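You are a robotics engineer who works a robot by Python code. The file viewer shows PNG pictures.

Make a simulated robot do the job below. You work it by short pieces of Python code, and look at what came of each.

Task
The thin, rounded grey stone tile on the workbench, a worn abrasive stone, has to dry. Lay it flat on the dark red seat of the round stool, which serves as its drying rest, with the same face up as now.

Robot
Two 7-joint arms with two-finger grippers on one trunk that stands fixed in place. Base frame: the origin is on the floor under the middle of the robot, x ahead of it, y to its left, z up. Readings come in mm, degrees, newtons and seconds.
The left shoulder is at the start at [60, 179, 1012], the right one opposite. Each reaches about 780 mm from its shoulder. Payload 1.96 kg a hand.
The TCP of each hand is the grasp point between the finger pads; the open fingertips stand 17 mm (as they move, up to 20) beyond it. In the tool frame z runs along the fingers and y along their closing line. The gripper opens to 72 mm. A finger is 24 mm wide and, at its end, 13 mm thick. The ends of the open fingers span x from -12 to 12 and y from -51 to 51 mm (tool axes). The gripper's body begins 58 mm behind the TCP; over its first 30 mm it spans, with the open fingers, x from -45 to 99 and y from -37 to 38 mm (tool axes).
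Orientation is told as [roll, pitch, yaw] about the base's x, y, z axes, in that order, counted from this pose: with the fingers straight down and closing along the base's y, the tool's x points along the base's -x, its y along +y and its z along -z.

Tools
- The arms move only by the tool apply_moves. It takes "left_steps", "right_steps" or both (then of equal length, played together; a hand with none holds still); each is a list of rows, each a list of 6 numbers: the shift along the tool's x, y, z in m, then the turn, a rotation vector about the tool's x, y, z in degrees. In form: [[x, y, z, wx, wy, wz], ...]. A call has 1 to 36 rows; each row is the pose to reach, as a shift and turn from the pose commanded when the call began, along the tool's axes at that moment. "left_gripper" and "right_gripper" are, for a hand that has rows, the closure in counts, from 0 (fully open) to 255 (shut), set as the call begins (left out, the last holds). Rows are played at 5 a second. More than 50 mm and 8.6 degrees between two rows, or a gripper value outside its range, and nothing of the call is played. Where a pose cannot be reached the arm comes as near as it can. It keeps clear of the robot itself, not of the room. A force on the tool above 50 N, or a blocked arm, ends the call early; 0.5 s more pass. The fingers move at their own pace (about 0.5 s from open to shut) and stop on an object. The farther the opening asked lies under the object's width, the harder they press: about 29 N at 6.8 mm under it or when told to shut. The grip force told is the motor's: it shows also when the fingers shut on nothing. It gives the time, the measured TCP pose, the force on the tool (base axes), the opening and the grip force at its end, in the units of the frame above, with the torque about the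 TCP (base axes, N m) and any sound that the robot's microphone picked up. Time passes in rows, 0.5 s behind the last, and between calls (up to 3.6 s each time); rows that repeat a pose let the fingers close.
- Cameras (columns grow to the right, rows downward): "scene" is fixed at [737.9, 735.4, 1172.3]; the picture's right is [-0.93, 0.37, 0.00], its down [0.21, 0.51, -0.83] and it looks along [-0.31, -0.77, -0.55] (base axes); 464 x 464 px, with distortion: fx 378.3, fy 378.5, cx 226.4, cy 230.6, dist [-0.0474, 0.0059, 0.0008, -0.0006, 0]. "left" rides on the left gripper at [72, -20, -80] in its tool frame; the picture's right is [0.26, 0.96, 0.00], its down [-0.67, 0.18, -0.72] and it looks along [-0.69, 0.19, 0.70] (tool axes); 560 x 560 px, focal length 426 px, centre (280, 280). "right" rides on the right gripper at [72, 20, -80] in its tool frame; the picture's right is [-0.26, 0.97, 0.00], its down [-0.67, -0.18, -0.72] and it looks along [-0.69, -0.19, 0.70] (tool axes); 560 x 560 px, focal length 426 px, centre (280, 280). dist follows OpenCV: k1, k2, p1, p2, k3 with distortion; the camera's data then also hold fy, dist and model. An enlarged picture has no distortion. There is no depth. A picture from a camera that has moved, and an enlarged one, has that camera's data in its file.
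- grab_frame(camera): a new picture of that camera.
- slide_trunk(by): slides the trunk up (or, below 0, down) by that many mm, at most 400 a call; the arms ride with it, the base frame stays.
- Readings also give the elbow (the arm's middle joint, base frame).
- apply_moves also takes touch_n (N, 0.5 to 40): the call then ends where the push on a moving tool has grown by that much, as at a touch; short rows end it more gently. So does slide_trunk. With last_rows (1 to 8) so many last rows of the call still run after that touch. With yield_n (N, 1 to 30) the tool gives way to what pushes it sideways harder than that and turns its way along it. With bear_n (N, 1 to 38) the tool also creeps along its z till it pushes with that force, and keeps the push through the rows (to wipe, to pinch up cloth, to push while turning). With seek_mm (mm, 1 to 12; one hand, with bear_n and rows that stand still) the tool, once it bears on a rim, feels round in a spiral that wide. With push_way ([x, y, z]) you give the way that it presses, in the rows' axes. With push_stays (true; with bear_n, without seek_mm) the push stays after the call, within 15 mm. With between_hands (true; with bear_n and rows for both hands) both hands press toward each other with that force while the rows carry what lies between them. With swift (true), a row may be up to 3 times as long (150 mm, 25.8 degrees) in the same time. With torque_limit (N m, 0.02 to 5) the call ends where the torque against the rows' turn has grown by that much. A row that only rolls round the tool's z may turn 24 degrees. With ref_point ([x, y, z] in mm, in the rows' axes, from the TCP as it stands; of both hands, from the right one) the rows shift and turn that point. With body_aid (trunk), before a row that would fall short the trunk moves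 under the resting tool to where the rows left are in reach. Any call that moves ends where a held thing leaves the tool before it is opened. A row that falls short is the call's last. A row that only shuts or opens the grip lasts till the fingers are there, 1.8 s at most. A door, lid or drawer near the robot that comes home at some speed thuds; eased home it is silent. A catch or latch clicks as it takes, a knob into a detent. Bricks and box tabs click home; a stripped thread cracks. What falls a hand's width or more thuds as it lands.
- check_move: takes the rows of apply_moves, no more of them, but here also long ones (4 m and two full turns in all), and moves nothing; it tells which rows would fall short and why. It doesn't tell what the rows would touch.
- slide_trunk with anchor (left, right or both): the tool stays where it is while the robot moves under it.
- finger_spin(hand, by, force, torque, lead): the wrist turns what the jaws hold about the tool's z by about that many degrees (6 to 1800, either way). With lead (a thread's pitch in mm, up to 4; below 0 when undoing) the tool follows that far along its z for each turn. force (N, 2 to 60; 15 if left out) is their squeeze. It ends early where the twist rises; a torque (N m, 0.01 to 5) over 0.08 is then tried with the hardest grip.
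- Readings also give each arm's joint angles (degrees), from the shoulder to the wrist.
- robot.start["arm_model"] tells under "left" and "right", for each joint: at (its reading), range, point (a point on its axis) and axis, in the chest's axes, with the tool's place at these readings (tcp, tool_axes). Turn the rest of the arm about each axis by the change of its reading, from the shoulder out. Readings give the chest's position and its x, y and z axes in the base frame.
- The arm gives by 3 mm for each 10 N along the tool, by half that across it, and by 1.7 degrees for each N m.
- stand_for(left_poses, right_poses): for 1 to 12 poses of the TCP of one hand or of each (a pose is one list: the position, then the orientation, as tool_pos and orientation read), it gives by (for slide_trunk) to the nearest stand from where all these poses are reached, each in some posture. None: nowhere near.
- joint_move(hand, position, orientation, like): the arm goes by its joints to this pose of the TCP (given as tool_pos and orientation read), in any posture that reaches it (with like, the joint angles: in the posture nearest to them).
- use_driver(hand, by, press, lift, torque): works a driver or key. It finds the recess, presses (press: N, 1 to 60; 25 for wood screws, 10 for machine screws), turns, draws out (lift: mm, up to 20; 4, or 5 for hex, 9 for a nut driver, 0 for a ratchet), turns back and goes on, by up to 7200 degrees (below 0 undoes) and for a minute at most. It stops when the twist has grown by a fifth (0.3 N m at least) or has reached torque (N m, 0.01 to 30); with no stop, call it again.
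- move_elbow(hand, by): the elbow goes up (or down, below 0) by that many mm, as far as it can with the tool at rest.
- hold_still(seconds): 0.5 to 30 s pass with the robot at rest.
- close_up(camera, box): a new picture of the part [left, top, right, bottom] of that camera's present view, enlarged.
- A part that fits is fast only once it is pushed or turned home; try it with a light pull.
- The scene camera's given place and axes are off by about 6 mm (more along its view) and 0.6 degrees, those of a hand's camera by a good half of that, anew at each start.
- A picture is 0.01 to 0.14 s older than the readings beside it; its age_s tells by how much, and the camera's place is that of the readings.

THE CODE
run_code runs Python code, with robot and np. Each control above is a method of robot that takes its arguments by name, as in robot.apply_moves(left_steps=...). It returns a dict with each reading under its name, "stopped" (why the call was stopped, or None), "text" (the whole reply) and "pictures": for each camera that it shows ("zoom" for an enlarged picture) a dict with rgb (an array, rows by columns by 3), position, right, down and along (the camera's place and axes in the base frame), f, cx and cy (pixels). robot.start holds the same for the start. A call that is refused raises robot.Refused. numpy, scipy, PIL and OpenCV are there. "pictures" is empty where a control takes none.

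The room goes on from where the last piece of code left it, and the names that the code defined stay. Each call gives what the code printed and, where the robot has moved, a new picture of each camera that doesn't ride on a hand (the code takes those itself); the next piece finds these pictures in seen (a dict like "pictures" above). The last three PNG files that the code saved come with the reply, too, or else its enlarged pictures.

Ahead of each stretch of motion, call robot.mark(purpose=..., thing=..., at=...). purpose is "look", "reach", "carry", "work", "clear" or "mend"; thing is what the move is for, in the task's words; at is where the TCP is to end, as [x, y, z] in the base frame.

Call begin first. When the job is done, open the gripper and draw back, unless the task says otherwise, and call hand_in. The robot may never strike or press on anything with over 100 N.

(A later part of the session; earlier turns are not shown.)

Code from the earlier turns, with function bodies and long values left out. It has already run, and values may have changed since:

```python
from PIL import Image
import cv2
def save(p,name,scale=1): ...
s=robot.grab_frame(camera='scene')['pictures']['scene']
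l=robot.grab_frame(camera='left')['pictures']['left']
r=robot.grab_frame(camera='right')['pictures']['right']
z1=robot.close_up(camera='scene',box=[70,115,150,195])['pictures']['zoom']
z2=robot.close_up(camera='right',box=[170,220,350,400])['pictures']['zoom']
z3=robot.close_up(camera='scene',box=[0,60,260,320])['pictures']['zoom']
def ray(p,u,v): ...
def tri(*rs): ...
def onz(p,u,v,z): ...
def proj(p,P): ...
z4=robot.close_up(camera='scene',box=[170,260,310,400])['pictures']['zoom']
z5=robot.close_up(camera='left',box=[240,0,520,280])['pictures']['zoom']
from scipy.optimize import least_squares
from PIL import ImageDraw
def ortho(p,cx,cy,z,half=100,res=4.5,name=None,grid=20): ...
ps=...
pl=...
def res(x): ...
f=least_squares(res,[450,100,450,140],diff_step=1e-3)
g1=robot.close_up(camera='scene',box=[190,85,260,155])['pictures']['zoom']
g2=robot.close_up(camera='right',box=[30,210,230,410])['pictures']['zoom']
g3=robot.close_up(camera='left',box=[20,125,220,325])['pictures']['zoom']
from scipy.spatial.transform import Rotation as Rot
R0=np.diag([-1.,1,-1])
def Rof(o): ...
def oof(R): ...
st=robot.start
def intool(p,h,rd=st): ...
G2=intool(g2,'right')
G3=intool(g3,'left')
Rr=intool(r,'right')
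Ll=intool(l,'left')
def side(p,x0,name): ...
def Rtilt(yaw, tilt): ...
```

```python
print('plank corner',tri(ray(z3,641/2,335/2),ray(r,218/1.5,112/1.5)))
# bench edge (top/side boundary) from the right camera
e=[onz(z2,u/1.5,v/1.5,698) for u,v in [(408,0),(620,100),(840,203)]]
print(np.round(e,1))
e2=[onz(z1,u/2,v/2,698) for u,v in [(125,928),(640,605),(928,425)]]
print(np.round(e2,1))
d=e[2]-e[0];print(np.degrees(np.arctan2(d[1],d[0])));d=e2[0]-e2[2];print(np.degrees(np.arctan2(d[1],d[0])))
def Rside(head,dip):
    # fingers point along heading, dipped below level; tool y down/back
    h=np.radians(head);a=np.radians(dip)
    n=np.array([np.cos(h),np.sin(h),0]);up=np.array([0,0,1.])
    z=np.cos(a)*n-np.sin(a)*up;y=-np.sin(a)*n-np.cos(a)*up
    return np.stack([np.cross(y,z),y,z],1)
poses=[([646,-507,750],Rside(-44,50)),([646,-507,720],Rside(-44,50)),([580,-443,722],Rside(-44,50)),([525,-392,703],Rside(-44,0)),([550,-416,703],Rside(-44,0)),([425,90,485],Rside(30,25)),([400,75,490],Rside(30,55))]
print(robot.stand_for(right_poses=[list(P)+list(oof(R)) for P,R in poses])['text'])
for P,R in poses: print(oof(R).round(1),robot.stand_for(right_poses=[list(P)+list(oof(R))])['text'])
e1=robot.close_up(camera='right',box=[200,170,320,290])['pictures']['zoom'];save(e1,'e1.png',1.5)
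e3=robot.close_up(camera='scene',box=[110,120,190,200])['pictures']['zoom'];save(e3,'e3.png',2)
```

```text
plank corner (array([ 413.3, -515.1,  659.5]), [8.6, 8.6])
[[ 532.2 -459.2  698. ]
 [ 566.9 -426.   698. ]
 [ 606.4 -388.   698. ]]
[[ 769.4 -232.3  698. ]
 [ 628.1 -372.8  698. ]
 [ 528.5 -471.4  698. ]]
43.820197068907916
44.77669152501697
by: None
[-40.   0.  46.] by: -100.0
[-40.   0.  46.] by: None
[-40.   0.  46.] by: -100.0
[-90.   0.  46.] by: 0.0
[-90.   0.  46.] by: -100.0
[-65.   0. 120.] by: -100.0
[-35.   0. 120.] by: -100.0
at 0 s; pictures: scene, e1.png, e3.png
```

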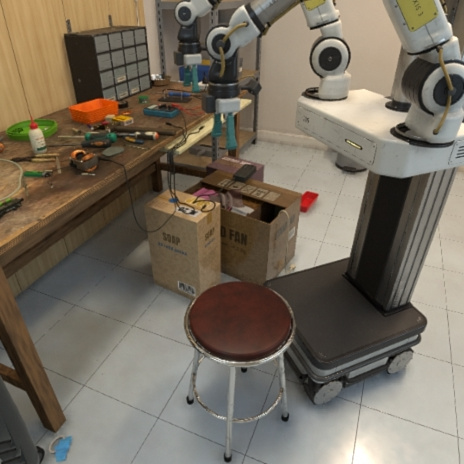

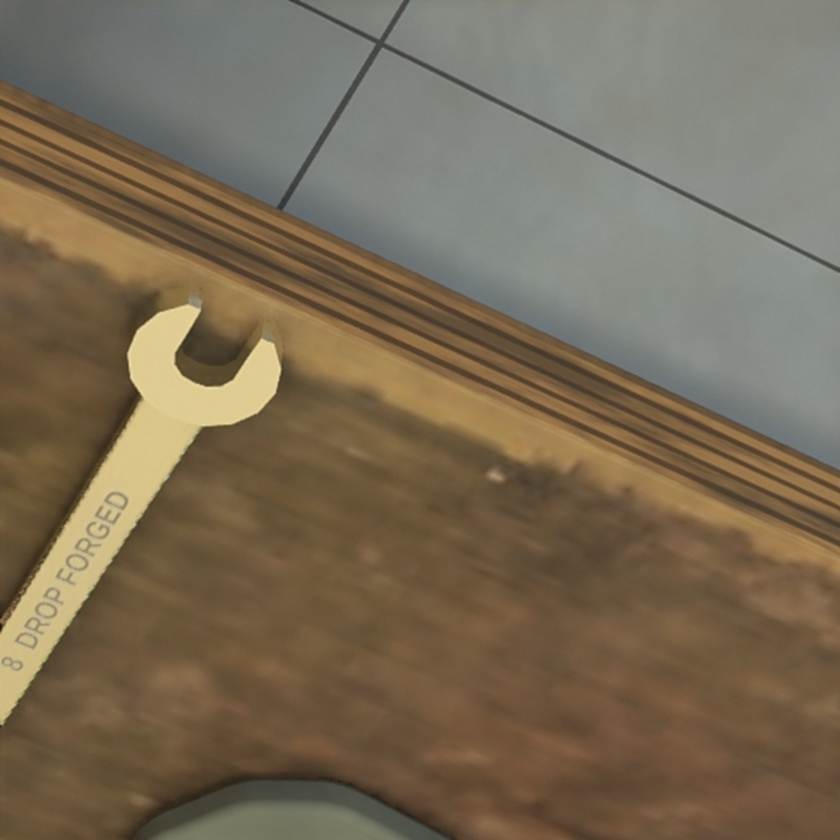

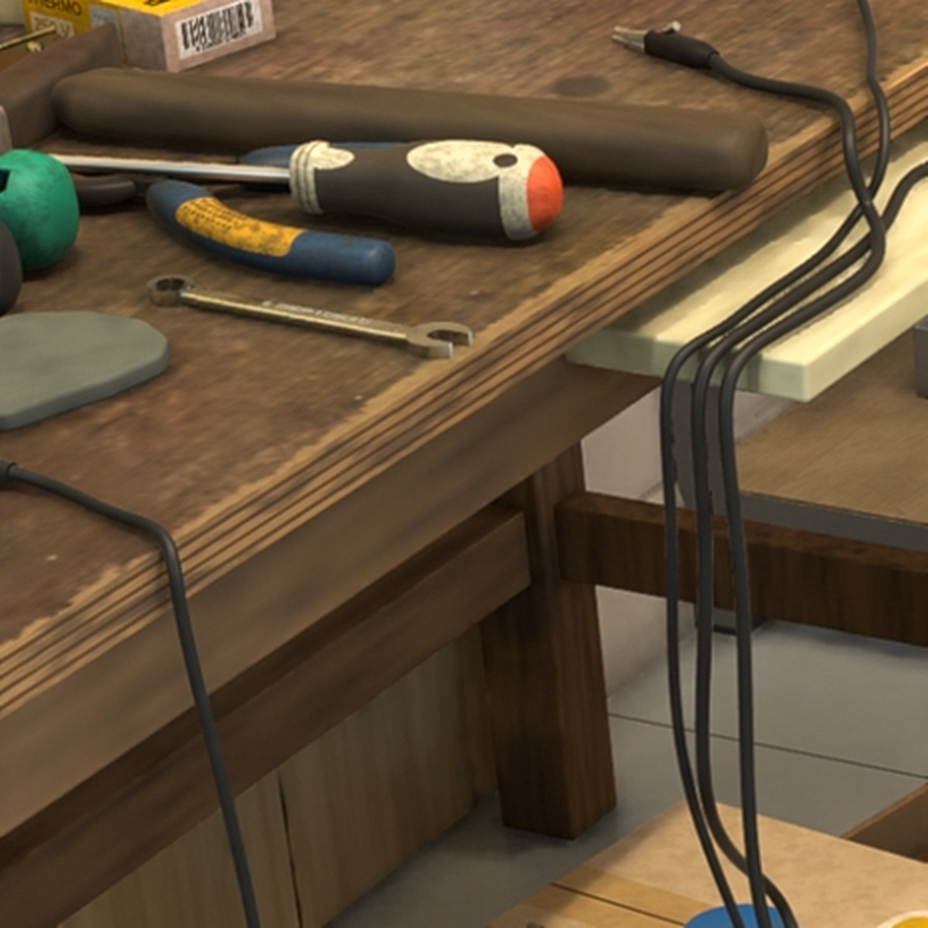

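```python
AM=st['arm_model']
def fk(h,q,chest=(2.3,-0.8,1011.9)):
    m=AM[h];R=np.eye(3);T=np.zeros(3);pts=[]
    for i in range(7):
        p=np.array(m['point'][i]);a=np.array(m['axis'][i]);a=a/np.linalg.norm(a)
        pts.append(R@p+T+chest)
        Ri=Rot.from_rotvec(a*np.radians(q[i]-m['at'][i])).as_matrix()
        T=T+R@(p-Ri@p);R=R@Ri
    pts.append(R@np.array(m['tcp'])+T+chest)
    return np.array(pts),R@np.array(m['tool_axes']).T
def ik(h,P,R,q0,chest):
    lo,hi=np.array(AM[h]['range']).T
    def f(q):
        p,Rq=fk(h,q,chest)
        return np.r_[p[-1]-P,300*Rot.from_matrix(Rq@R.T).as_rotvec(),0.03*(q-q0)]
    o=least_squares(f,np.clip(q0,lo+.01,hi-.01),bounds=(lo,hi));return o.x,np.abs(o.fun[:6]).max()
def interp(P0,Ra,P1,Rb,s):
    return np.array(P0)+(np.array(P1)-P0)*s, Ra@Rot.from_rotvec(Rot.from_matrix(Ra.T@Rb).as_rotvec()*s).as_matrix()
poses=[([646,-507,745],Rside(-46,45)),([646,-507,720],Rside(-46,45)),([580,-438,722],Rside(-46,45)),([525,-385,703],Rside(-46,0)),([550,-410,703],Rside(-46,0)),([480,-330,715],Rside(-40,0)),([440,-120,570],Rside(-5,15)),([425,85,485],Rside(25,25)),([400,75,490],Rside(25,50))]
for dz in (-100,-140,-180):
    ch=np.array([2.3,-.8,1011.9+dz]);q=np.array(AM['right']['at']);p,R=fk('right',q,ch);P=p[-1]
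    print(dz,'left',fk('left',AM['left']['at'],ch)[0][[3,5,7]].round(0).tolist())
    for P1,R1 in poses:
        for s_ in np.linspace(0,1,7)[1:]:
            q,err=ik('right',*interp(P,R,P1,R1,s_),q,ch)
        P,R=np.array(P1),R1
        print('  ',P1,q.round(0),round(err,1),fk('right',q,ch)[0][[3,5]].round(0).tolist())
```

```text
-100 left [[199.0, 119.0, 1139.0], [435.0, -15.0, 979.0], [435.0, -15.0, 791.0]]
   [646, -507, 745] [ 21.  64.  -8.  57. -29.  21. -43.] 0.0 [[298.0, -276.0, 1003.0], [554.0, -411.0, 878.0]]
   [646, -507, 720] [ 21.  67.  -9.  55. -29.  19. -41.] 0.0 [[303.0, -276.0, 988.0], [554.0, -411.0, 853.0]]
   [580, -438, 722] [ -2.  53. -30.  90. -27.   2. -27.] 0.0 [[295.0, -189.0, 1051.0], [488.0, -342.0, 855.0]]
   [525, -385, 703] [-61. 128. -72. 108.  58.  -8. -17.] 0.0 [[189.0, -13.0, 739.0], [394.0, -250.0, 703.0]]
   [550, -410, 703] [-52. 128. -78. 101.  57.  -9. -17.] 0.0 [[216.0, -37.0, 739.0], [419.0, -275.0, 703.0]]
   [480, -330, 715] [-77. 120. -61. 123.  56. -17. -16.] 0.0 [[141.0, 34.0, 762.0], [336.0, -209.0, 715.0]]
   [440, -120, 570] [-104.  117.  -40.  118.   60.  -32.  -19.] 0.0 [[26.0, 48.0, 766.0], [259.0, -104.0, 619.0]]
   [425, 85, 485] [-106.  120.  -47.   94.   45.  -34.  -24.] 0.0 [[23.0, 42.0, 757.0], [271.0, 13.0, 564.0]]
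   [400, 75, 490] [-90.  95. -41. 104.  -5. -34. -11.] 0.0 [[85.0, 88.0, 864.0], [291.0, 24.0, 634.0]]
-140 left [[199.0, 119.0, 1099.0], [435.0, -15.0, 939.0], [435.0, -15.0, 751.0]]
   [646, -507, 745] [ 23.  59.  -5.  57. -28.  24. -46.] 0.0 [[289.0, -277.0, 983.0], [554.0, -411.0, 878.0]]
   [646, -507, 720] [ 22.  62.  -7.  57. -29.  22. -44.] 0.0 [[295.0, -277.0, 971.0], [554.0, -411.0, 853.0]]
   [580, -438, 722] [  1.  46. -26.  91. -30.   7. -29.] 0.0 [[276.0, -198.0, 1038.0], [488.0, -342.0, 855.0]]
   [525, -385, 703] [-58. 115. -72. 113.  49. -16. -19.] 0.0 [[217.0, 6.0, 748.0], [394.0, -250.0, 703.0]]
   [550, -410, 703] [-49. 116. -76. 106.  48. -16. -20.] 0.0 [[242.0, -18.0, 748.0], [419.0, -275.0, 703.0]]
   [480, -330, 715] [-72. 109. -64. 128.  47. -23. -17.] 0.0 [[166.0, 50.0, 769.0], [336.0, -209.0, 715.0]]
   [440, -120, 570] [-99. 108. -42. 125.  52. -38. -19.] 0.0 [[43.0, 71.0, 766.0], [259.0, -104.0, 619.0]]
   [425, 85, 485] [-103.  110.  -45.  103.   37.  -39.  -25.] 0.0 [[29.0, 67.0, 759.0], [271.0, 13.0, 564.0]]
   [400, 75, 490] [-89.  86. -41. 111.  -9. -35. -15.] 0.0 [[90.0, 92.0, 867.0], [291.0, 24.0, 634.0]]
-180 left [[199.0, 119.0, 1059.0], [435.0, -15.0, 899.0], [435.0, -15.0, 711.0]]
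   [646, -507, 745] [ 24.  55.  -3.  56. -27.  29. -49.] 0.0 [[280.0, -277.0, 959.0], [554.0, -411.0, 878.0]]
   [646, -507, 720] [ 23.  57.  -4.  57. -28.  26. -47.] 0.0 [[286.0, -277.0, 949.0], [554.0, -411.0, 853.0]]
   [580, -438, 722] [  5.  40. -21.  91. -33.  13. -31.] 0.0 [[256.0, -208.0, 1020.0], [488.0, -342.0, 855.0]]
   [525, -385, 703] [-56. 107. -74. 117.  38. -19. -17.] 0.0 [[230.0, 16.0, 746.0], [394.0, -250.0, 703.0]]
   [550, -410, 703] [-48. 107. -77. 110.  37. -19. -18.] 0.0 [[255.0, -9.0, 746.0], [419.0, -275.0, 703.0]]
   [480, -330, 715] [-71. 102. -69. 132.  37. -26. -16.] 0.0 [[177.0, 58.0, 765.0], [336.0, -209.0, 715.0]]
   [440, -120, 570] [-99. 101. -46. 132.  43. -40. -16.] 0.0 [[46.0, 82.0, 756.0], [259.0, -104.0, 619.0]]
   [425, 85, 485] [-103.  103.  -47.  111.   30.  -41.  -22.] 0.0 [[25.0, 79.0, 750.0], [271.0, 13.0, 564.0]]
   [400, 75, 490] [-90.  78. -44. 117. -15. -34. -14.] 0.0 [[86.0, 91.0, 864.0], [291.0, 24.0, 634.0]]
at 0 s; pictures: none, as the robot has not moved
```

```python
def rows_from(P0,Ra,poses):
    out=[]
    for P,R in poses:
        out.append([float(v) for v in np.r_[Ra.T@(np.array(P)-P0)/1000,Rot.from_matrix(Ra.T@R).as_rotvec(degrees=True)]])
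    return out
def ik2(P,R,q0,chest):
    lo,hi=np.array(AM['right']['range']).T
    def f(q):
        p,Rq=fk('right',q,chest)
        return np.r_[p[-1]-P,300*Rot.from_matrix(Rq@R.T).as_rotvec(),0.1*q[2]]
    o=least_squares(f,np.clip(q0,lo+.01,hi-.01),bounds=(lo,hi));return o.x,np.abs(o.fun[:6]).max()
for dz in (-140,-180):
    ch=np.array([2.3,-.8,1011.9+dz]);q=np.array(AM['right']['at']);p,R=fk('right',q,ch);P=p[-1]
    for P1,R1 in poses:
        for s_ in np.linspace(0,1,12)[1:]:
            q,err=ik2(*interp(P,R,P1,R1,s_),q,ch)
        P,R=np.array(P1),R1
        print(dz,P1,q.round(0),round(err,1),fk('right',q,ch)[0][[3,5]].round(0).tolist())
P0=np.array(st['right_tool_pos']);Ra=Rof(st['right_orientation'])
o=robot.check_move(right_steps=rows_from(P0,Ra,[(np.array(P)+[0,0,140],R) for P,R in poses]));print(o['text'])
# chest front corners for reference
for uv in [(598,200),(748,293),(592,255),(745,345)]:
    print([onz(s,uv[0]/2,uv[1]/2,z).round(0) for z in (900,830)])
```

```text
-140 [646, -507, 745] [ 25.  59.  -0.  57. -36.  25. -42.] 0.0 [[285.0, -284.0, 983.0], [554.0, -411.0, 878.0]]
-140 [646, -507, 720] [ 25.  62.   0.  57. -39.  23. -38.] 0.0 [[290.0, -287.0, 971.0], [554.0, -411.0, 853.0]]
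-140 [580, -438, 722] [ 21.  43.   0.  91. -78.  18.   6.] 0.0 [[255.0, -253.0, 1048.0], [488.0, -342.0, 855.0]]
-140 [525, -385, 703] [ -30.   70.  -43.  113. -127.   55.  110.] 0.1 [[300.0, -68.0, 942.0], [395.0, -250.0, 703.0]]
-140 [550, -410, 703] [ -21.   69.  -40.  106. -131.   55.  106.] 0.1 [[312.0, -103.0, 944.0], [420.0, -275.0, 703.0]]
-140 [480, -330, 715] [ -48.   72.  -48.  128. -127.   55.  123.] 0.1 [[256.0, 1.0, 936.0], [336.0, -209.0, 715.0]]
-140 [440, -120, 570] [ -80.   92.  -36.  125. -130.   55.  142.] 0.0 [[128.0, 83.0, 836.0], [259.0, -104.0, 619.0]]
-140 [425, 85, 485] [ -78.   91.  -29.  103. -148.   55.  125.] 0.1 [[132.0, 82.0, 839.0], [271.0, 13.0, 564.0]]
-140 [400, 75, 490] [ -41.   67.    0.  111. -163.   38.   89.] 0.0 [[257.0, -5.0, 946.0], [290.0, 24.0, 634.0]]
-180 [646, -507, 745] [ 25.  55.  -0.  56. -31.  29. -48.] 0.0 [[279.0, -281.0, 959.0], [554.0, -411.0, 878.0]]
-180 [646, -507, 720] [ 25.  57.   0.  57. -34.  27. -44.] 0.0 [[283.0, -283.0, 950.0], [554.0, -411.0, 853.0]]
-180 [580, -438, 722] [ 21.  38.  -0.  91. -64.  19.  -9.] 0.0 [[240.0, -247.0, 1025.0], [488.0, -342.0, 855.0]]
-180 [525, -385, 703] [ -29.   60.  -43.  117. -131.   55.  106.] 0.1 [[287.0, -78.0, 944.0], [395.0, -250.0, 703.0]]
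-180 [550, -410, 703] [ -20.   60.  -39.  110. -135.   55.  102.] 0.1 [[300.0, -113.0, 946.0], [420.0, -275.0, 703.0]]
-180 [480, -330, 715] [ -49.   62.  -52.  132. -132.   55.  119.] 0.1 [[245.0, -9.0, 941.0], [336.0, -209.0, 715.0]]
-180 [440, -120, 570] [ -81.   85.  -39.  132. -136.   55.  143.] 0.1 [[125.0, 86.0, 831.0], [259.0, -104.0, 619.0]]
-180 [425, 85, 485] [ -79.   83.  -30.  111. -151.   55.  126.] 0.1 [[128.0, 85.0, 836.0], [271.0, 13.0, 564.0]]
-180 [400, 75, 490] [ -41.   59.    0.  117. -162.   36.   88.] 0.0 [[247.0, -14.0, 944.0], [290.0, 24.0, 634.0]]
right hand would fall short: row 4 (row 4: the arm would meet the other arm; short by 37.0 mm and 22.0 degrees; another posture of the arm reaches the last pose; with body_aid the robot looks for a place from which the rows are in reach)
[array([ 154., -180.,  900.]), array([   4., -415.,  830.])]
[array([198., 181., 900.]), array([ 60.,  39., 830.])]
[array([285.,  24., 900.]), array([ 168., -159.,  830.])]
[array([284., 279., 900.]), array([168., 162., 830.])]
at 0 s; pictures: scene
```

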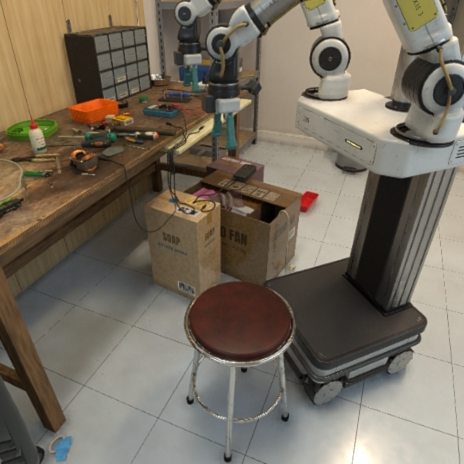

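```python
FL=np.diag([-1.,-1,1])
def seq(hd,hg,hp,flip):
    F=FL if flip else np.eye(3)
    return [([646,-507,745],Rside(hd,47)@F),([646,-507,720],Rside(hd,47)@F),([580,-438,722],Rside(hd,47)@F),([550,-410,735],Rside(hd,25)@F),([525,-385,703],Rside(hg,0)@F),([550,-410,703],Rside(hg,0)@F),([510,-365,715],Rside(hg,0)@F),([500,-150,600],Rside(-5,12)@F),([425,85,485],Rside(hp,25)@F),([400,75,490],Rside(hp,50)@F)]
for dz in (140,220):
  for flip in (0,1):
    for hd,hg,hp in [(-28,-46,35),(-22,-40,35),(-46,-46,35)]:
        o=robot.check_move(right_steps=rows_from(P0,Ra,[(np.array(P)+[0,0,dz],R) for P,R in seq(hd,hg,hp,flip)]));print(dz,flip,hd,hg,hp,o['text'])
print(o.keys())
```

```text
140 0 -28 -46 35 right hand would fall short: row 9 (row 9: the arm would meet the other arm; short by 6.0 mm and 1.0 degrees; another posture of the arm reaches the last pose; with body_aid the robot looks for a place from which the rows are in reach)
140 0 -22 -40 35 right hand would fall short: row 9 (row 9: the arm would meet the other arm; short by 8.0 mm and 1.0 degrees; another posture of the arm reaches the last pose; with body_aid the robot looks for a place from which the rows are in reach)
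140 0 -46 -46 35 right hand would fall short: row 5, 9 (row 5: the arm would meet the other arm; short by 37.0 mm and 20.0 degrees; another posture of the arm reaches the last pose; with body_aid the robot looks for a place from which the rows are in reach)
140 1 -28 -46 35 every row is in reach
140 1 -22 -40 35 every row is in reach
140 1 -46 -46 35 right hand would fall short: row 9 (row 9: the arm would meet the other arm; short by 9.0 mm and 1.0 degrees; another posture of the arm reaches the last pose; with body_aid the robot looks for a place from which the rows are in reach)
220 0 -28 -46 35 every row is in reach
220 0 -22 -40 35 right hand would fall short: row 9 (row 9: the arm would meet the other arm; short by 34.0 mm and 5.0 degrees; another posture of the arm reaches the last pose; with body_aid the robot looks for a place from which the rows are in reach)
220 0 -46 -46 35 right hand would fall short: row 5 (row 5: the arm would meet the other arm; short by 25.0 mm and 14.0 degrees; another posture of the arm reaches the last pose; with body_aid the robot looks for a place from which the rows are in reach)
220 1 -28 -46 35 right hand would fall short: row 10 (row 10: the arm would meet the other arm; short by 10.0 mm and 10.0 degrees; another posture of the arm reaches the last pose; with body_aid the robot looks for a place from which the rows are in reach)
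220 1 -22 -40 35 right hand would fall short: row 10 (row 10: the arm would meet the other arm; short by 3.0 mm and 3.0 degrees; another posture of the arm reaches the last pose; with body_aid the robot looks for a place from which the rows are in reach)
220 1 -46 -46 35 every row is in reach
dict_keys(['stopped', 'text', 'every row is in reach', 'pictures'])
at 0 s; pictures: scene
```

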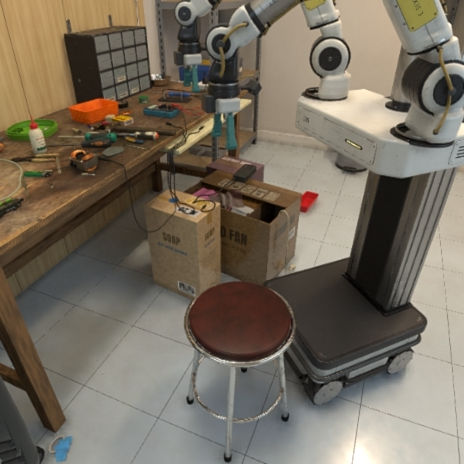

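```python
last=None
def pose(h='right',rd=None):
    rd=rd or last
    return np.array(rd[h+'_tool_pos'],float),Rof(rd[h+'_orientation'])
def show(o):
    global last
    last=o
    for k in ['stopped','t','right_tool_pos','right_orientation','right_contact_force','right_torque','right_gripper_width','right_finger_force','right_joint angles','right_elbow','left_tool_pos','chest position']:
        if k in o: print(k,o[k])
    for k in o:
        if k not in st: print(k,o[k])
def ease(n):
    u=np.arange(1,n+1)/n;return u*u*(3-2*u)
def line(P0,Ra,P1,Rb,n): return [interp(P0,Ra,P1,Rb,s_) for s_ in ease(n)]
robot.mark(purpose='reach',thing='grey stone tile',at=[644,-506,724])
show(robot.slide_trunk(by=-150))
P,R=pose()
Rd=Rside(-28,47)
rows=rows_from(P,R,line(P,R,[642,-505,752],Rd,16))
c=robot.check_move(right_steps=rows);print(c['text'])
if c.get('every row is in reach') is not None or 'every row' in c['text']:
    show(robot.apply_moves(right_steps=rows,right_gripper=255))
    h1=robot.grab_frame(camera='right')['pictures']['right'];save(h1,'h1.png',1.6)
    k1=robot.close_up(camera='scene',box=[70,105,150,185])['pictures']['zoom'];save(k1,'k1.png',2)
```

```text
stopped None
t 2.4
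right_tool_pos [387.8, -398.1, 768.9]
right_orientation [0.0, 0.0, 0.0]
right_contact_force [-0.8, -0.3, -0.3]
right_torque [-0.05, 0.0, 0.0]
right_gripper_width 72.2
right_finger_force 0.1
right_joint angles [34.4, 17.7, 0.5, 107.0, -0.2, 55.2, -33.8]
right_elbow [154.3, -241.4, 1108.5]
left_tool_pos [434.7, -17.1, 738.8]
chest position [0.5, -0.9, 860.6]
every row is in reach
stopped None
t 6.5
right_tool_pos [639.9, -505.0, 752.9]
right_orientation [-43.1, 0.1, 61.9]
right_contact_force [0.1, 0.0, -1.0]
right_torque [-0.01, 0.02, 0.0]
right_gripper_width 0.2
right_finger_force 27.1
right_joint angles [37.0, 54.1, 13.6, 61.8, -19.9, 22.4, -79.7]
right_elbow [257.7, -313.0, 990.6]
left_tool_pos [434.7, -17.1, 738.3]
chest position [1.0, -1.1, 860.6]
right joints allow a turn about the tool's z of [300.0, -110.0]
at 7 s; pictures: scene, h1.png, k1.png
```

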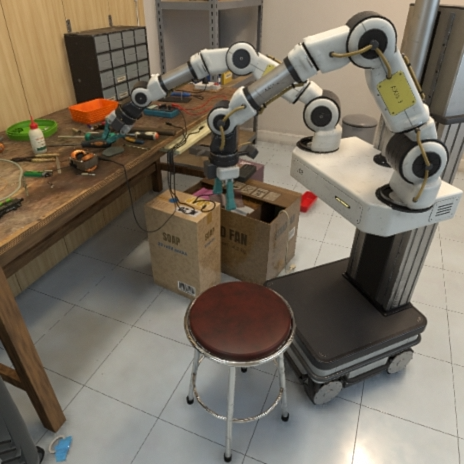

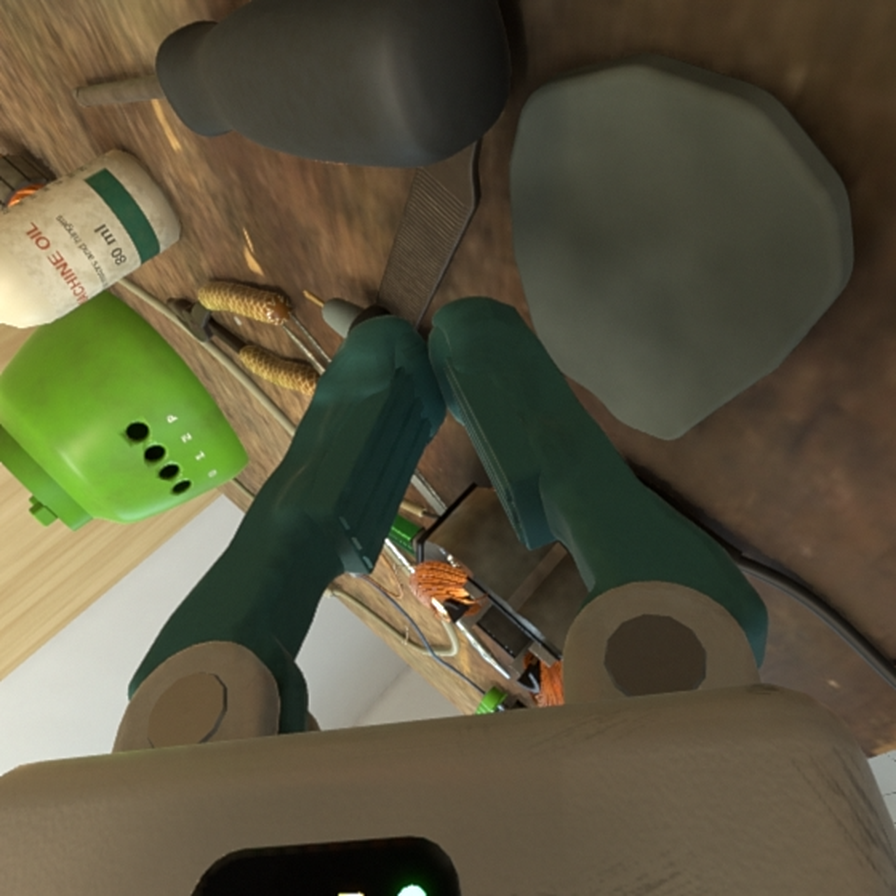

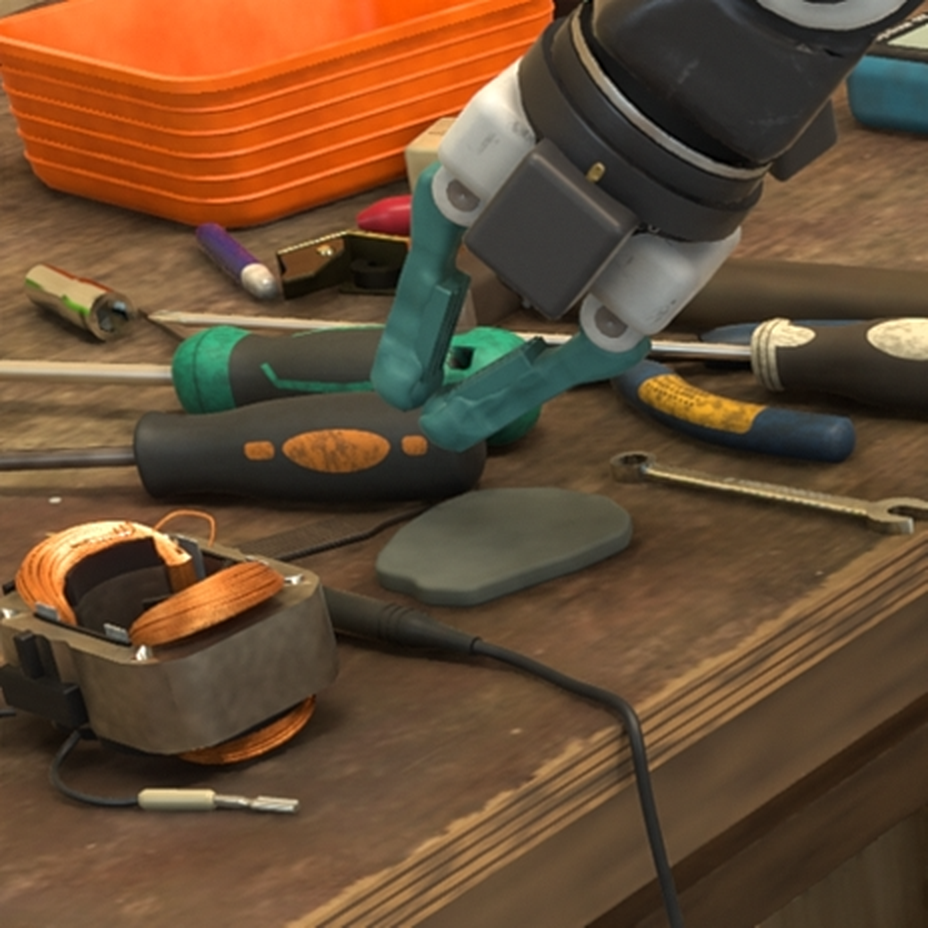

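```python
hov=last
for n,a,b in [('iron tip',(305,292),(395,734)),('file shoulder',(475,205),(310,505)),('stone tip',(672,438),(547,422))]:
    print(n,tri(ray(h1,a[0]/1.6,a[1]/1.6),ray(z2,b[0]/1.5,b[1]/1.5)))
P,R=pose()
H1=intool(h1,'right',last);K1=intool(k1,'right',last)
print(H1['position'])
def onx(p,u,v,x):
    o,d=ray(p,u,v);return (o+d*(x-o[0])/d[0]).round(1)
for x in (10,12,15):
    print(x,'hand',onx(H1,187/1.6,708/1.6,x),onx(H1,656/1.6,656/1.6,x),'scene',onx(K1,461/2,197/2,-x),onx(K1,611/2,324/2,-x))
top1=[(512,170),(525,103),(545,88),(635,64),(700,85),(760,112),(800,165),(838,225),(842,270),(815,325),(775,370),(725,403),(675,438),(660,437),(620,421),(590,390),(560,372),(535,325),(515,250)]
top2=[(204,395),(215,362),(238,326),(275,310),(312,300),(360,303),(410,330),(460,364),(505,395),(545,422),(535,458),(500,475),(478,496),(450,502),(350,495),(280,476),(215,445),(206,425)]
def cen(Q):
    m=cv2.moments(np.array(Q)[:,:2].astype(np.float32));return np.round([m['m10']/m['m00'],m['m01']/m['m00'],m['m00']],1)
for z in (700,703,706,709):
    print(z,cen([onz(h1,u/1.6,v/1.6,z) for u,v in top1]),cen([onz(z2,u/1.5,v/1.5,z) for u,v in top2]))
ortho(h1,640,-500,704,name='o1.png');ortho(z2,640,-500,704,name='o2.png')
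def side2(p,x0,name):
    res=9;Y,Z=np.meshgrid(np.arange(-50,50,1/res),np.arange(-65,35,1/res))
    uv=proj(p,np.stack([np.full(Y.size,x0),Y.ravel(),Z.ravel()],-1)).reshape(*Y.shape,2).astype(np.float32)-.5
    im=Image.fromarray(cv2.remap(np.asarray(p['rgb']).astype(np.uint8),uv[...,0],uv[...,1],cv2.INTER_CUBIC))
    d=ImageDraw.Draw(im,'RGBA')
    for y in range(-50,50,5): d.line([((y+50)*res,0),((y+50)*res,100*res)],fill=(255,255,255,50));d.text(((y+50)*res,0),str(y))
    for z in range(-65,35,5): d.line([(0,(z+65)*res),(100*res,(z+65)*res)],fill=(255,255,255,50));d.text((0,(z+65)*res),str(z))
    im.save(name)
side2(K1,-11,'p1.png')
```

```text
iron tip (array([ 751.7, -530.4,  715.7]), [0.5, 0.5])
file shoulder (array([ 667.1, -525.6,  705.2]), [1.0, 1.0])
stone tip (array([ 649.3, -462.1,  707.3]), [0.8, 0.8])
[ 72.04291288  19.31619405 -80.9033581 ]
10 hand [ 10.  -26.7 -49.8] [ 10.   22.5 -50.4] scene [-10.  -33.6 -41.2] [-10.   17.2 -41.5]
12 hand [ 12.  -25.2 -50.8] [ 12.   22.4 -51.4] scene [-12.  -33.4 -42.3] [-12.   17.3 -42.6]
15 hand [ 15.  -22.9 -52.3] [ 15.   22.3 -52.9] scene [-15.  -33.1 -43.9] [-15.   17.4 -44.2]
700 [ 643.6 -496.6 4352.7] [ 642.2 -503.9 3909.9]
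703 [ 640.6 -497.8 4092.6] [ 638.9 -502.7 3831.8]
706 [ 637.6 -499.  3840.6] [ 635.6 -501.4 3754.4]
709 [ 634.6 -500.2 3596.6] [ 632.3 -500.2 3677.9]
at 7 s; pictures: o1.png, o2.png, p1.png
```

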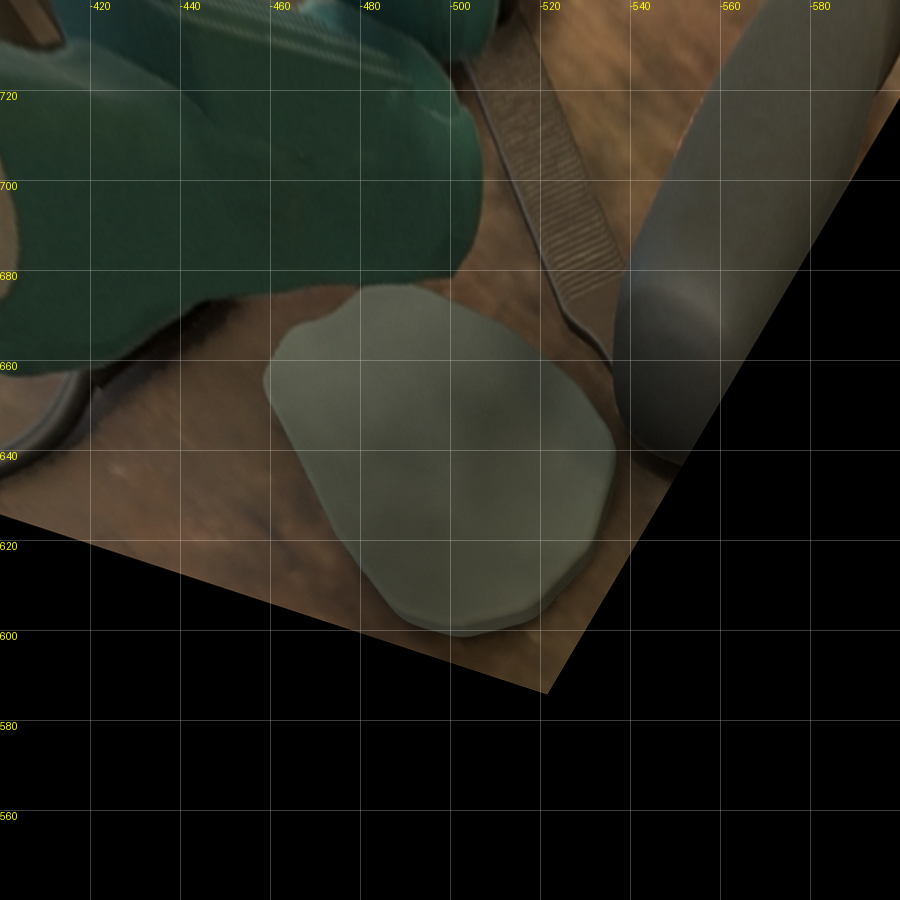

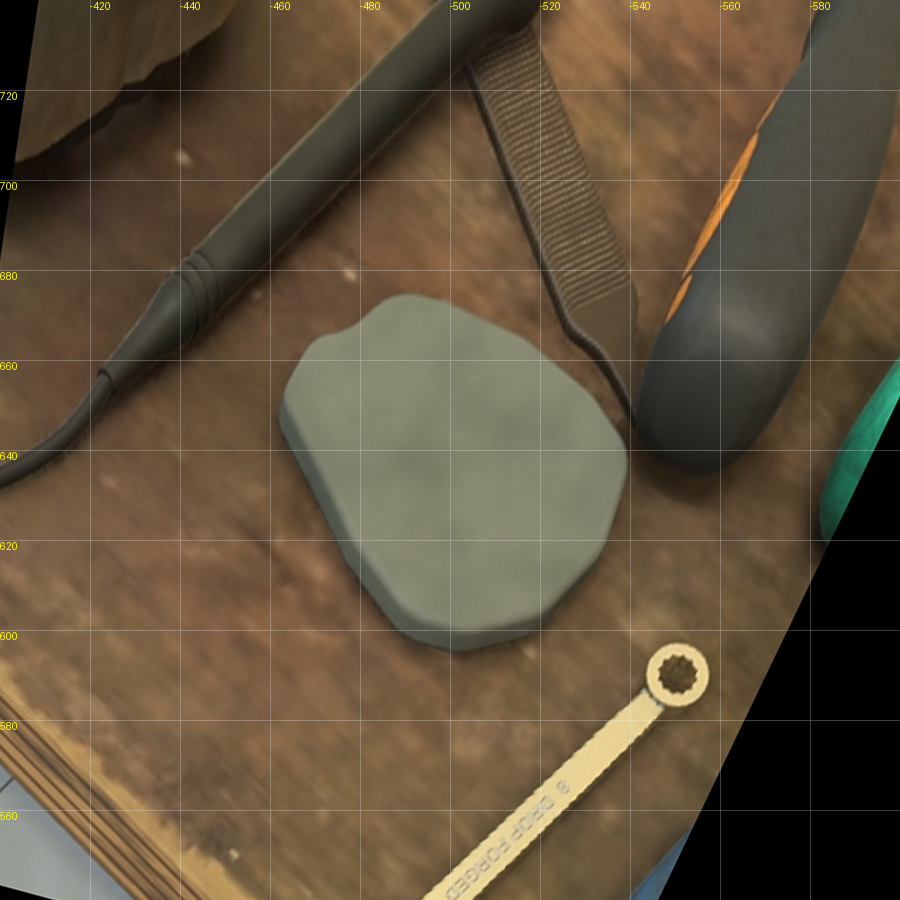

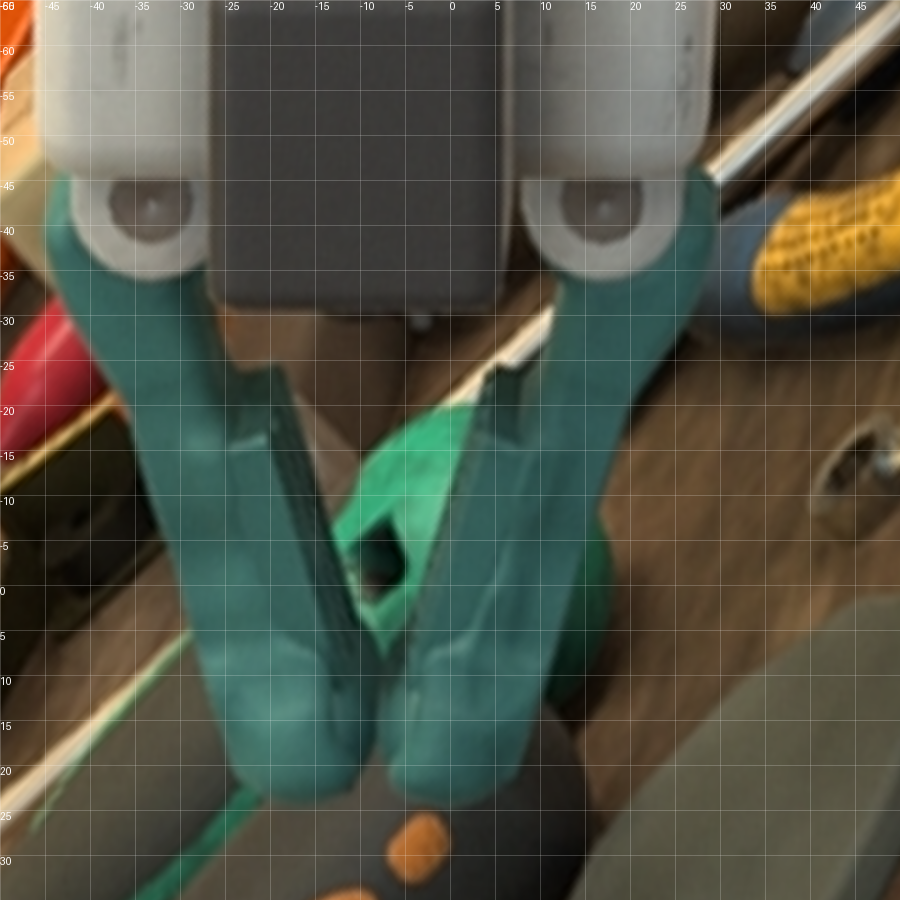

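```python
nn=np.array([np.cos(np.radians(-46)),np.sin(np.radians(-46)),0]);tt=np.array([-nn[1],nn[0],0])
def rel(R,ds): return [[float(v) for v in np.r_[R.T@np.array(d,float)/1000,0,0,0]] for d in ds]
robot.mark(purpose='reach',thing='grey stone tile',at=[641,-506,726])
P,R=pose()
ds=[[0.5,-0.5,-5],[1,-1,-10],[1.5,-1.5,-15],[1.5,-1.5,-19]]+[[1.5,-1.5,-z] for z in np.arange(21,36,2)]
show(robot.apply_moves(right_steps=rel(R,ds),touch_n=3))
h2=robot.grab_frame(camera='right')['pictures']['right'];save(h2,'h2.png',1.6)
k2=robot.close_up(camera='scene',box=[70,105,150,185])['pictures']['zoom'];save(k2,'k2.png',2)
```

```text
stopped stopped in row 11 (right hand): the force on the tool changed by as much as was asked; the commanded pose now lies on the row's line, as far along as the tool got
t 9.2
right_tool_pos [642.2, -505.4, 726.5]
right_orientation [-43.1, 0.1, 61.9]
right_contact_force [0.3, 0.7, 2.1]
right_torque [0.04, 0.0, 0.01]
right_gripper_width 0.2
right_finger_force 26.9
right_joint angles [36.5, 57.2, 12.6, 61.3, -20.4, 19.7, -79.1]
right_elbow [264.1, -317.9, 979.6]
left_tool_pos [434.8, -17.0, 738.3]
chest position [0.9, -1.0, 860.5]
right joints allow a turn about the tool's z of [300.0, -110.0]
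stopped in row 11 (right hand) the force on the tool changed by as much as was asked; the commanded pose now lies on the row's line, as far along as the tool got
at 9 s; pictures: scene, h2.png, k2.png
```

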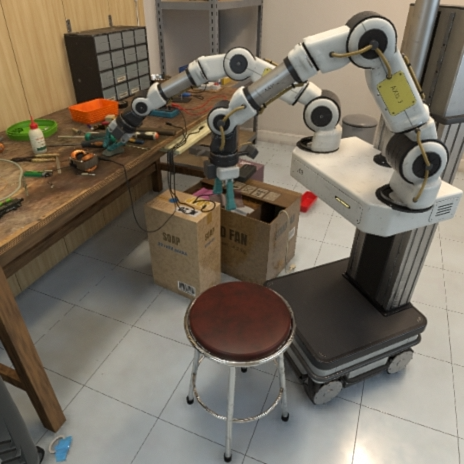

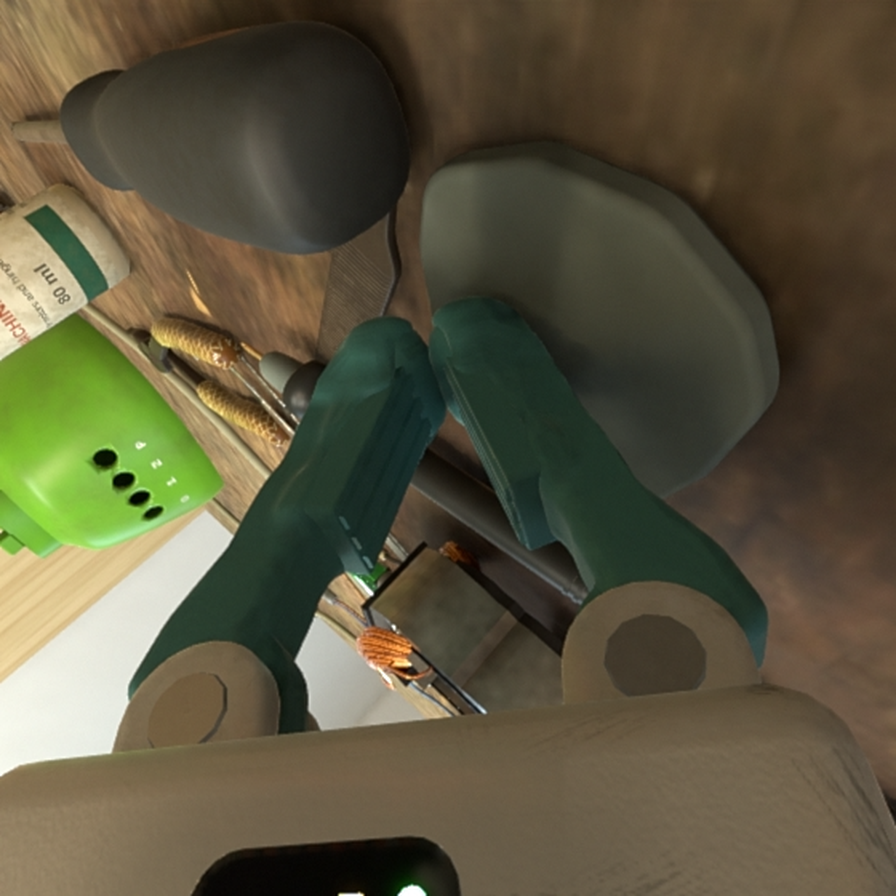

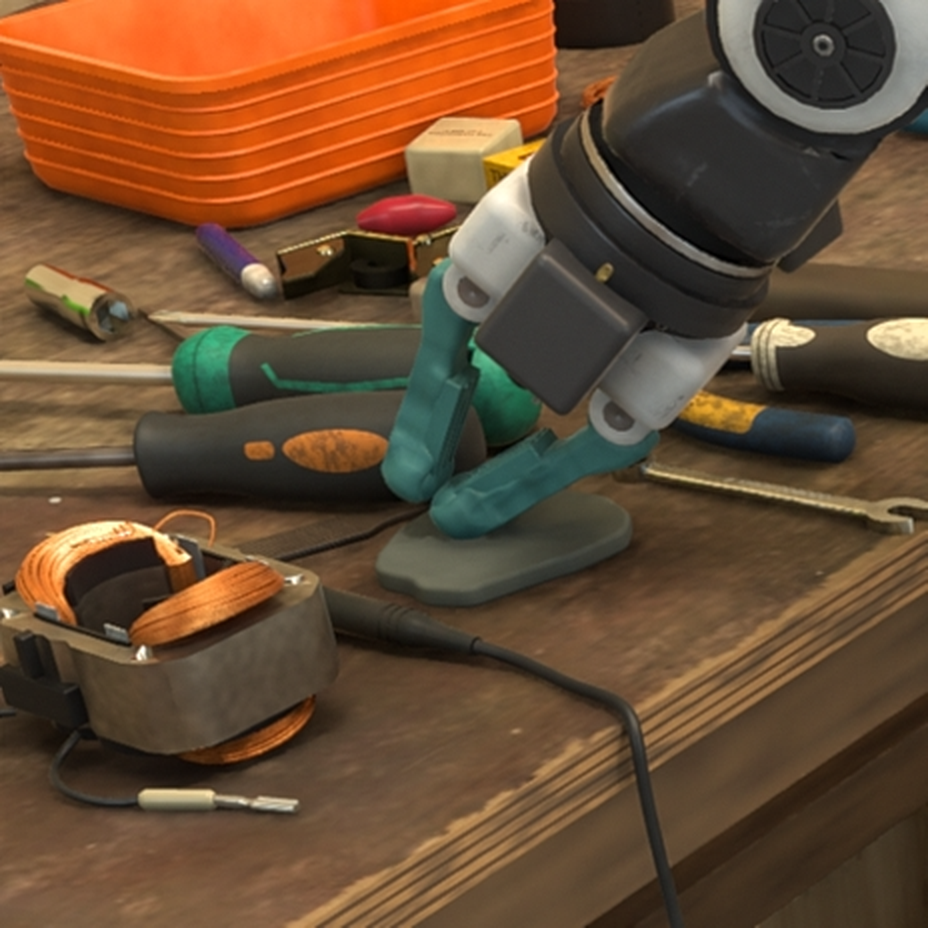

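```python
tch=last
P,R=pose()
robot.mark(purpose='work',thing='grey stone tile',at=[float(v) for v in (P-94*nn).round(0)])
ds=[-nn*68*s_ for s_ in ease(14)]
show(robot.apply_moves(right_steps=rel(R,ds),bear_n=6,push_way=[float(v) for v in R.T@np.array([0,0,-1.])]))
h3=robot.grab_frame(camera='right')['pictures']['right'];save(h3,'h3.png',1.6)
k3=robot.close_up(camera='scene',box=[80,110,160,190])['pictures']['zoom'];save(k3,'k3.png',2)
```

```text
stopped None
t 12.2
right_tool_pos [594.9, -458.9, 726.7]
right_orientation [-43.3, 0.0, 61.8]
right_contact_force [1.7, -2.5, 7.0]
right_torque [-0.03, -0.05, 0.02]
right_gripper_width 0.2
right_finger_force 26.6
right_joint angles [30.6, 43.0, 4.3, 86.3, -20.9, 7.8, -70.9]
right_elbow [241.5, -282.7, 1038.0]
left_tool_pos [434.7, -17.2, 738.3]
chest position [0.6, -0.9, 860.6]
right joints allow a turn about the tool's z of [320.0, -140.0]
at 12 s; pictures: scene, h3.png, k3.png
```

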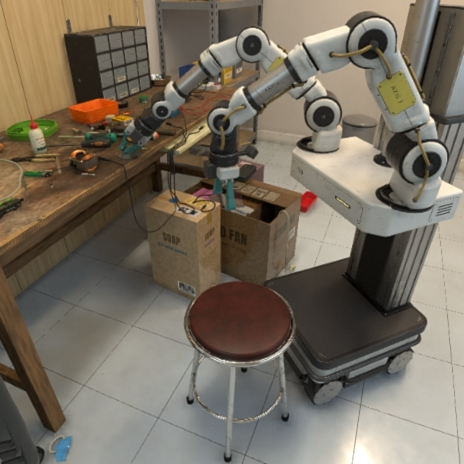

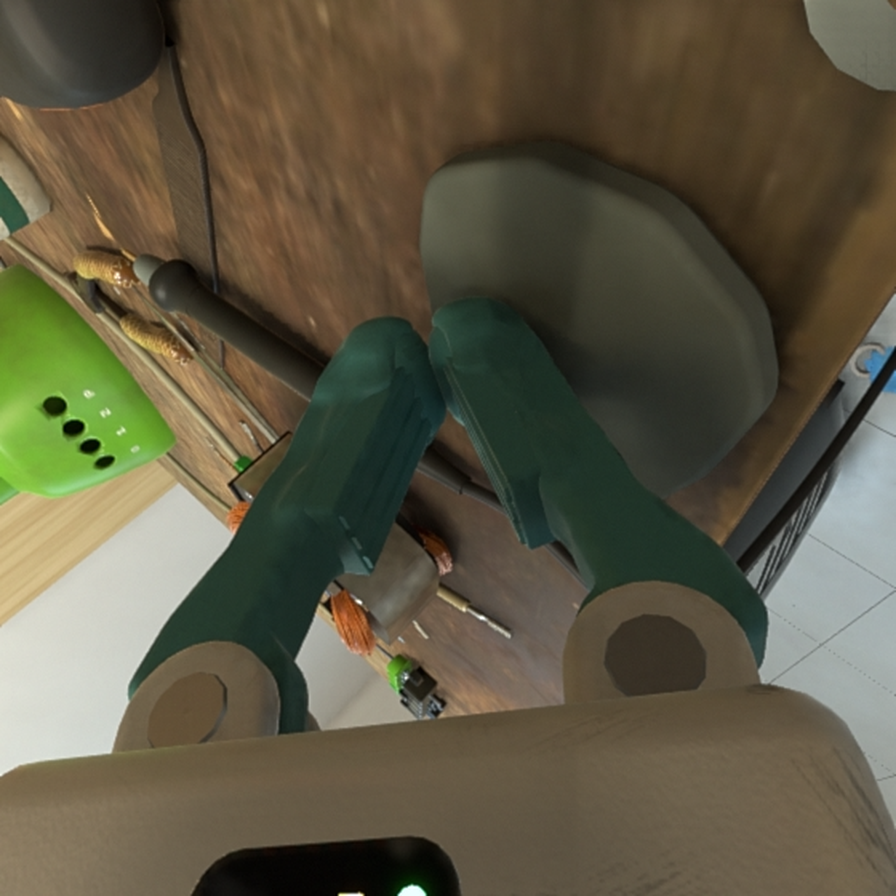

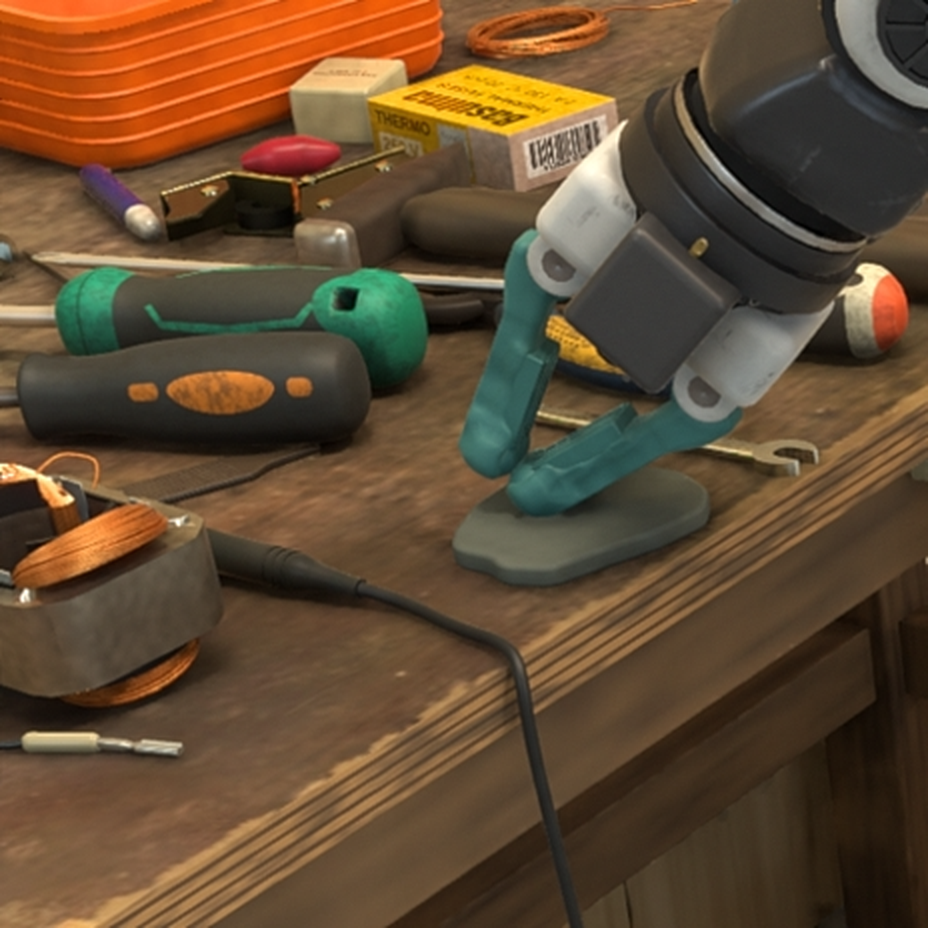

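```python
nt=lambda P:np.round([np.dot(P,nn),np.dot(P,tt),P[2]],1)
for z in (701,702.5):
    print('edge',[nt(onz(h3,u/1.6,v/1.6,z)) for u,v in [(895,293),(838,380),(780,463),(725,546)]])
print('near side top',[nt(onz(h3,u/1.6,v/1.6,707)) for u,v in [(762,385),(740,315),(752,425),(710,474),(668,497)]])
print('near side bottom',[nt(onz(h3,u/1.6,v/1.6,702)) for u,v in [(779,380),(765,303)]])
S0=np.array([onz(z2,u/1.5,v/1.5,707) for u,v in top2]);S1=np.array([onz(h1,u/1.6,v/1.6,707) for u,v in top1])
dP=pose()[0]-pose(rd=tch)[0];print(nt(dP))
for S in (S0,S1):
    c=cen(S);print(nt(np.r_[c[:2],707]+dP),(S+dP).dot(nn).min(),(S+dP).dot(nn).max())
im,d,f=ortho(h3,590,-450,707,half=70,res=6)
d.line([f(*(p+dP)[:2]) for p in np.r_[S0,S0[:1]]],fill=(255,0,0));d.line([f(*(p+dP)[:2]) for p in np.r_[S1,S1[:1]]],fill=(0,255,0));im.save('o1.png')
ortho(k3,590,-450,697,half=70,res=6,name='o2.png')
print('scene edge',[nt(onz(k3,u/2,v/2,697)) for u,v in [(530,663),(720,539),(928,403)]],'stone bottom',[nt(onz(k3,u/2,v/2,697)) for u,v in [(552,585),(640,556),(690,536),(708,522)]])
kk=robot.close_up(camera='scene',box=[114,142,146,174])['pictures']['zoom'];save(kk,'kk.png',2)
```

```text
edge [array([700.5,  76.1, 701. ]), array([699.9,  91.2, 701. ]), array([699.6, 111.5, 701. ]), array([698.7, 141.1, 701. ])]
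edge [array([700.5,  75. , 702.5]), array([699.9,  89.7, 702.5]), array([699.6, 109.6, 702.5]), array([698.7, 138.6, 702.5])]
near side top [array([707. ,  92.2, 707. ]), array([713.3,  83.4, 707. ]), array([705.5, 100. , 707. ]), array([707. , 115.2, 707. ]), array([711.1, 128. , 707. ])]
near side bottom [array([705.9,  95.1, 702. ]), array([712.2,  84.6, 702. ])]
[-66.3  -1.7   0.2]
[734.8 106.7 707.2] 703.5766456166314 765.2894844541487
[735.2 109.3 707.2] 704.7142127200062 765.6287469550297
scene edge [array([704.6, 190.8, 697. ]), array([707.9,  98. , 697. ]), array([712.1, -17.8, 697. ])] stone bottom [array([731.4, 144.9, 697. ]), array([721.4, 117.7, 697. ]), array([717. ,  99.7, 697. ]), array([718.4,  88.9, 697. ])]
at 12 s; pictures: o1.png, o2.png, kk.png
```

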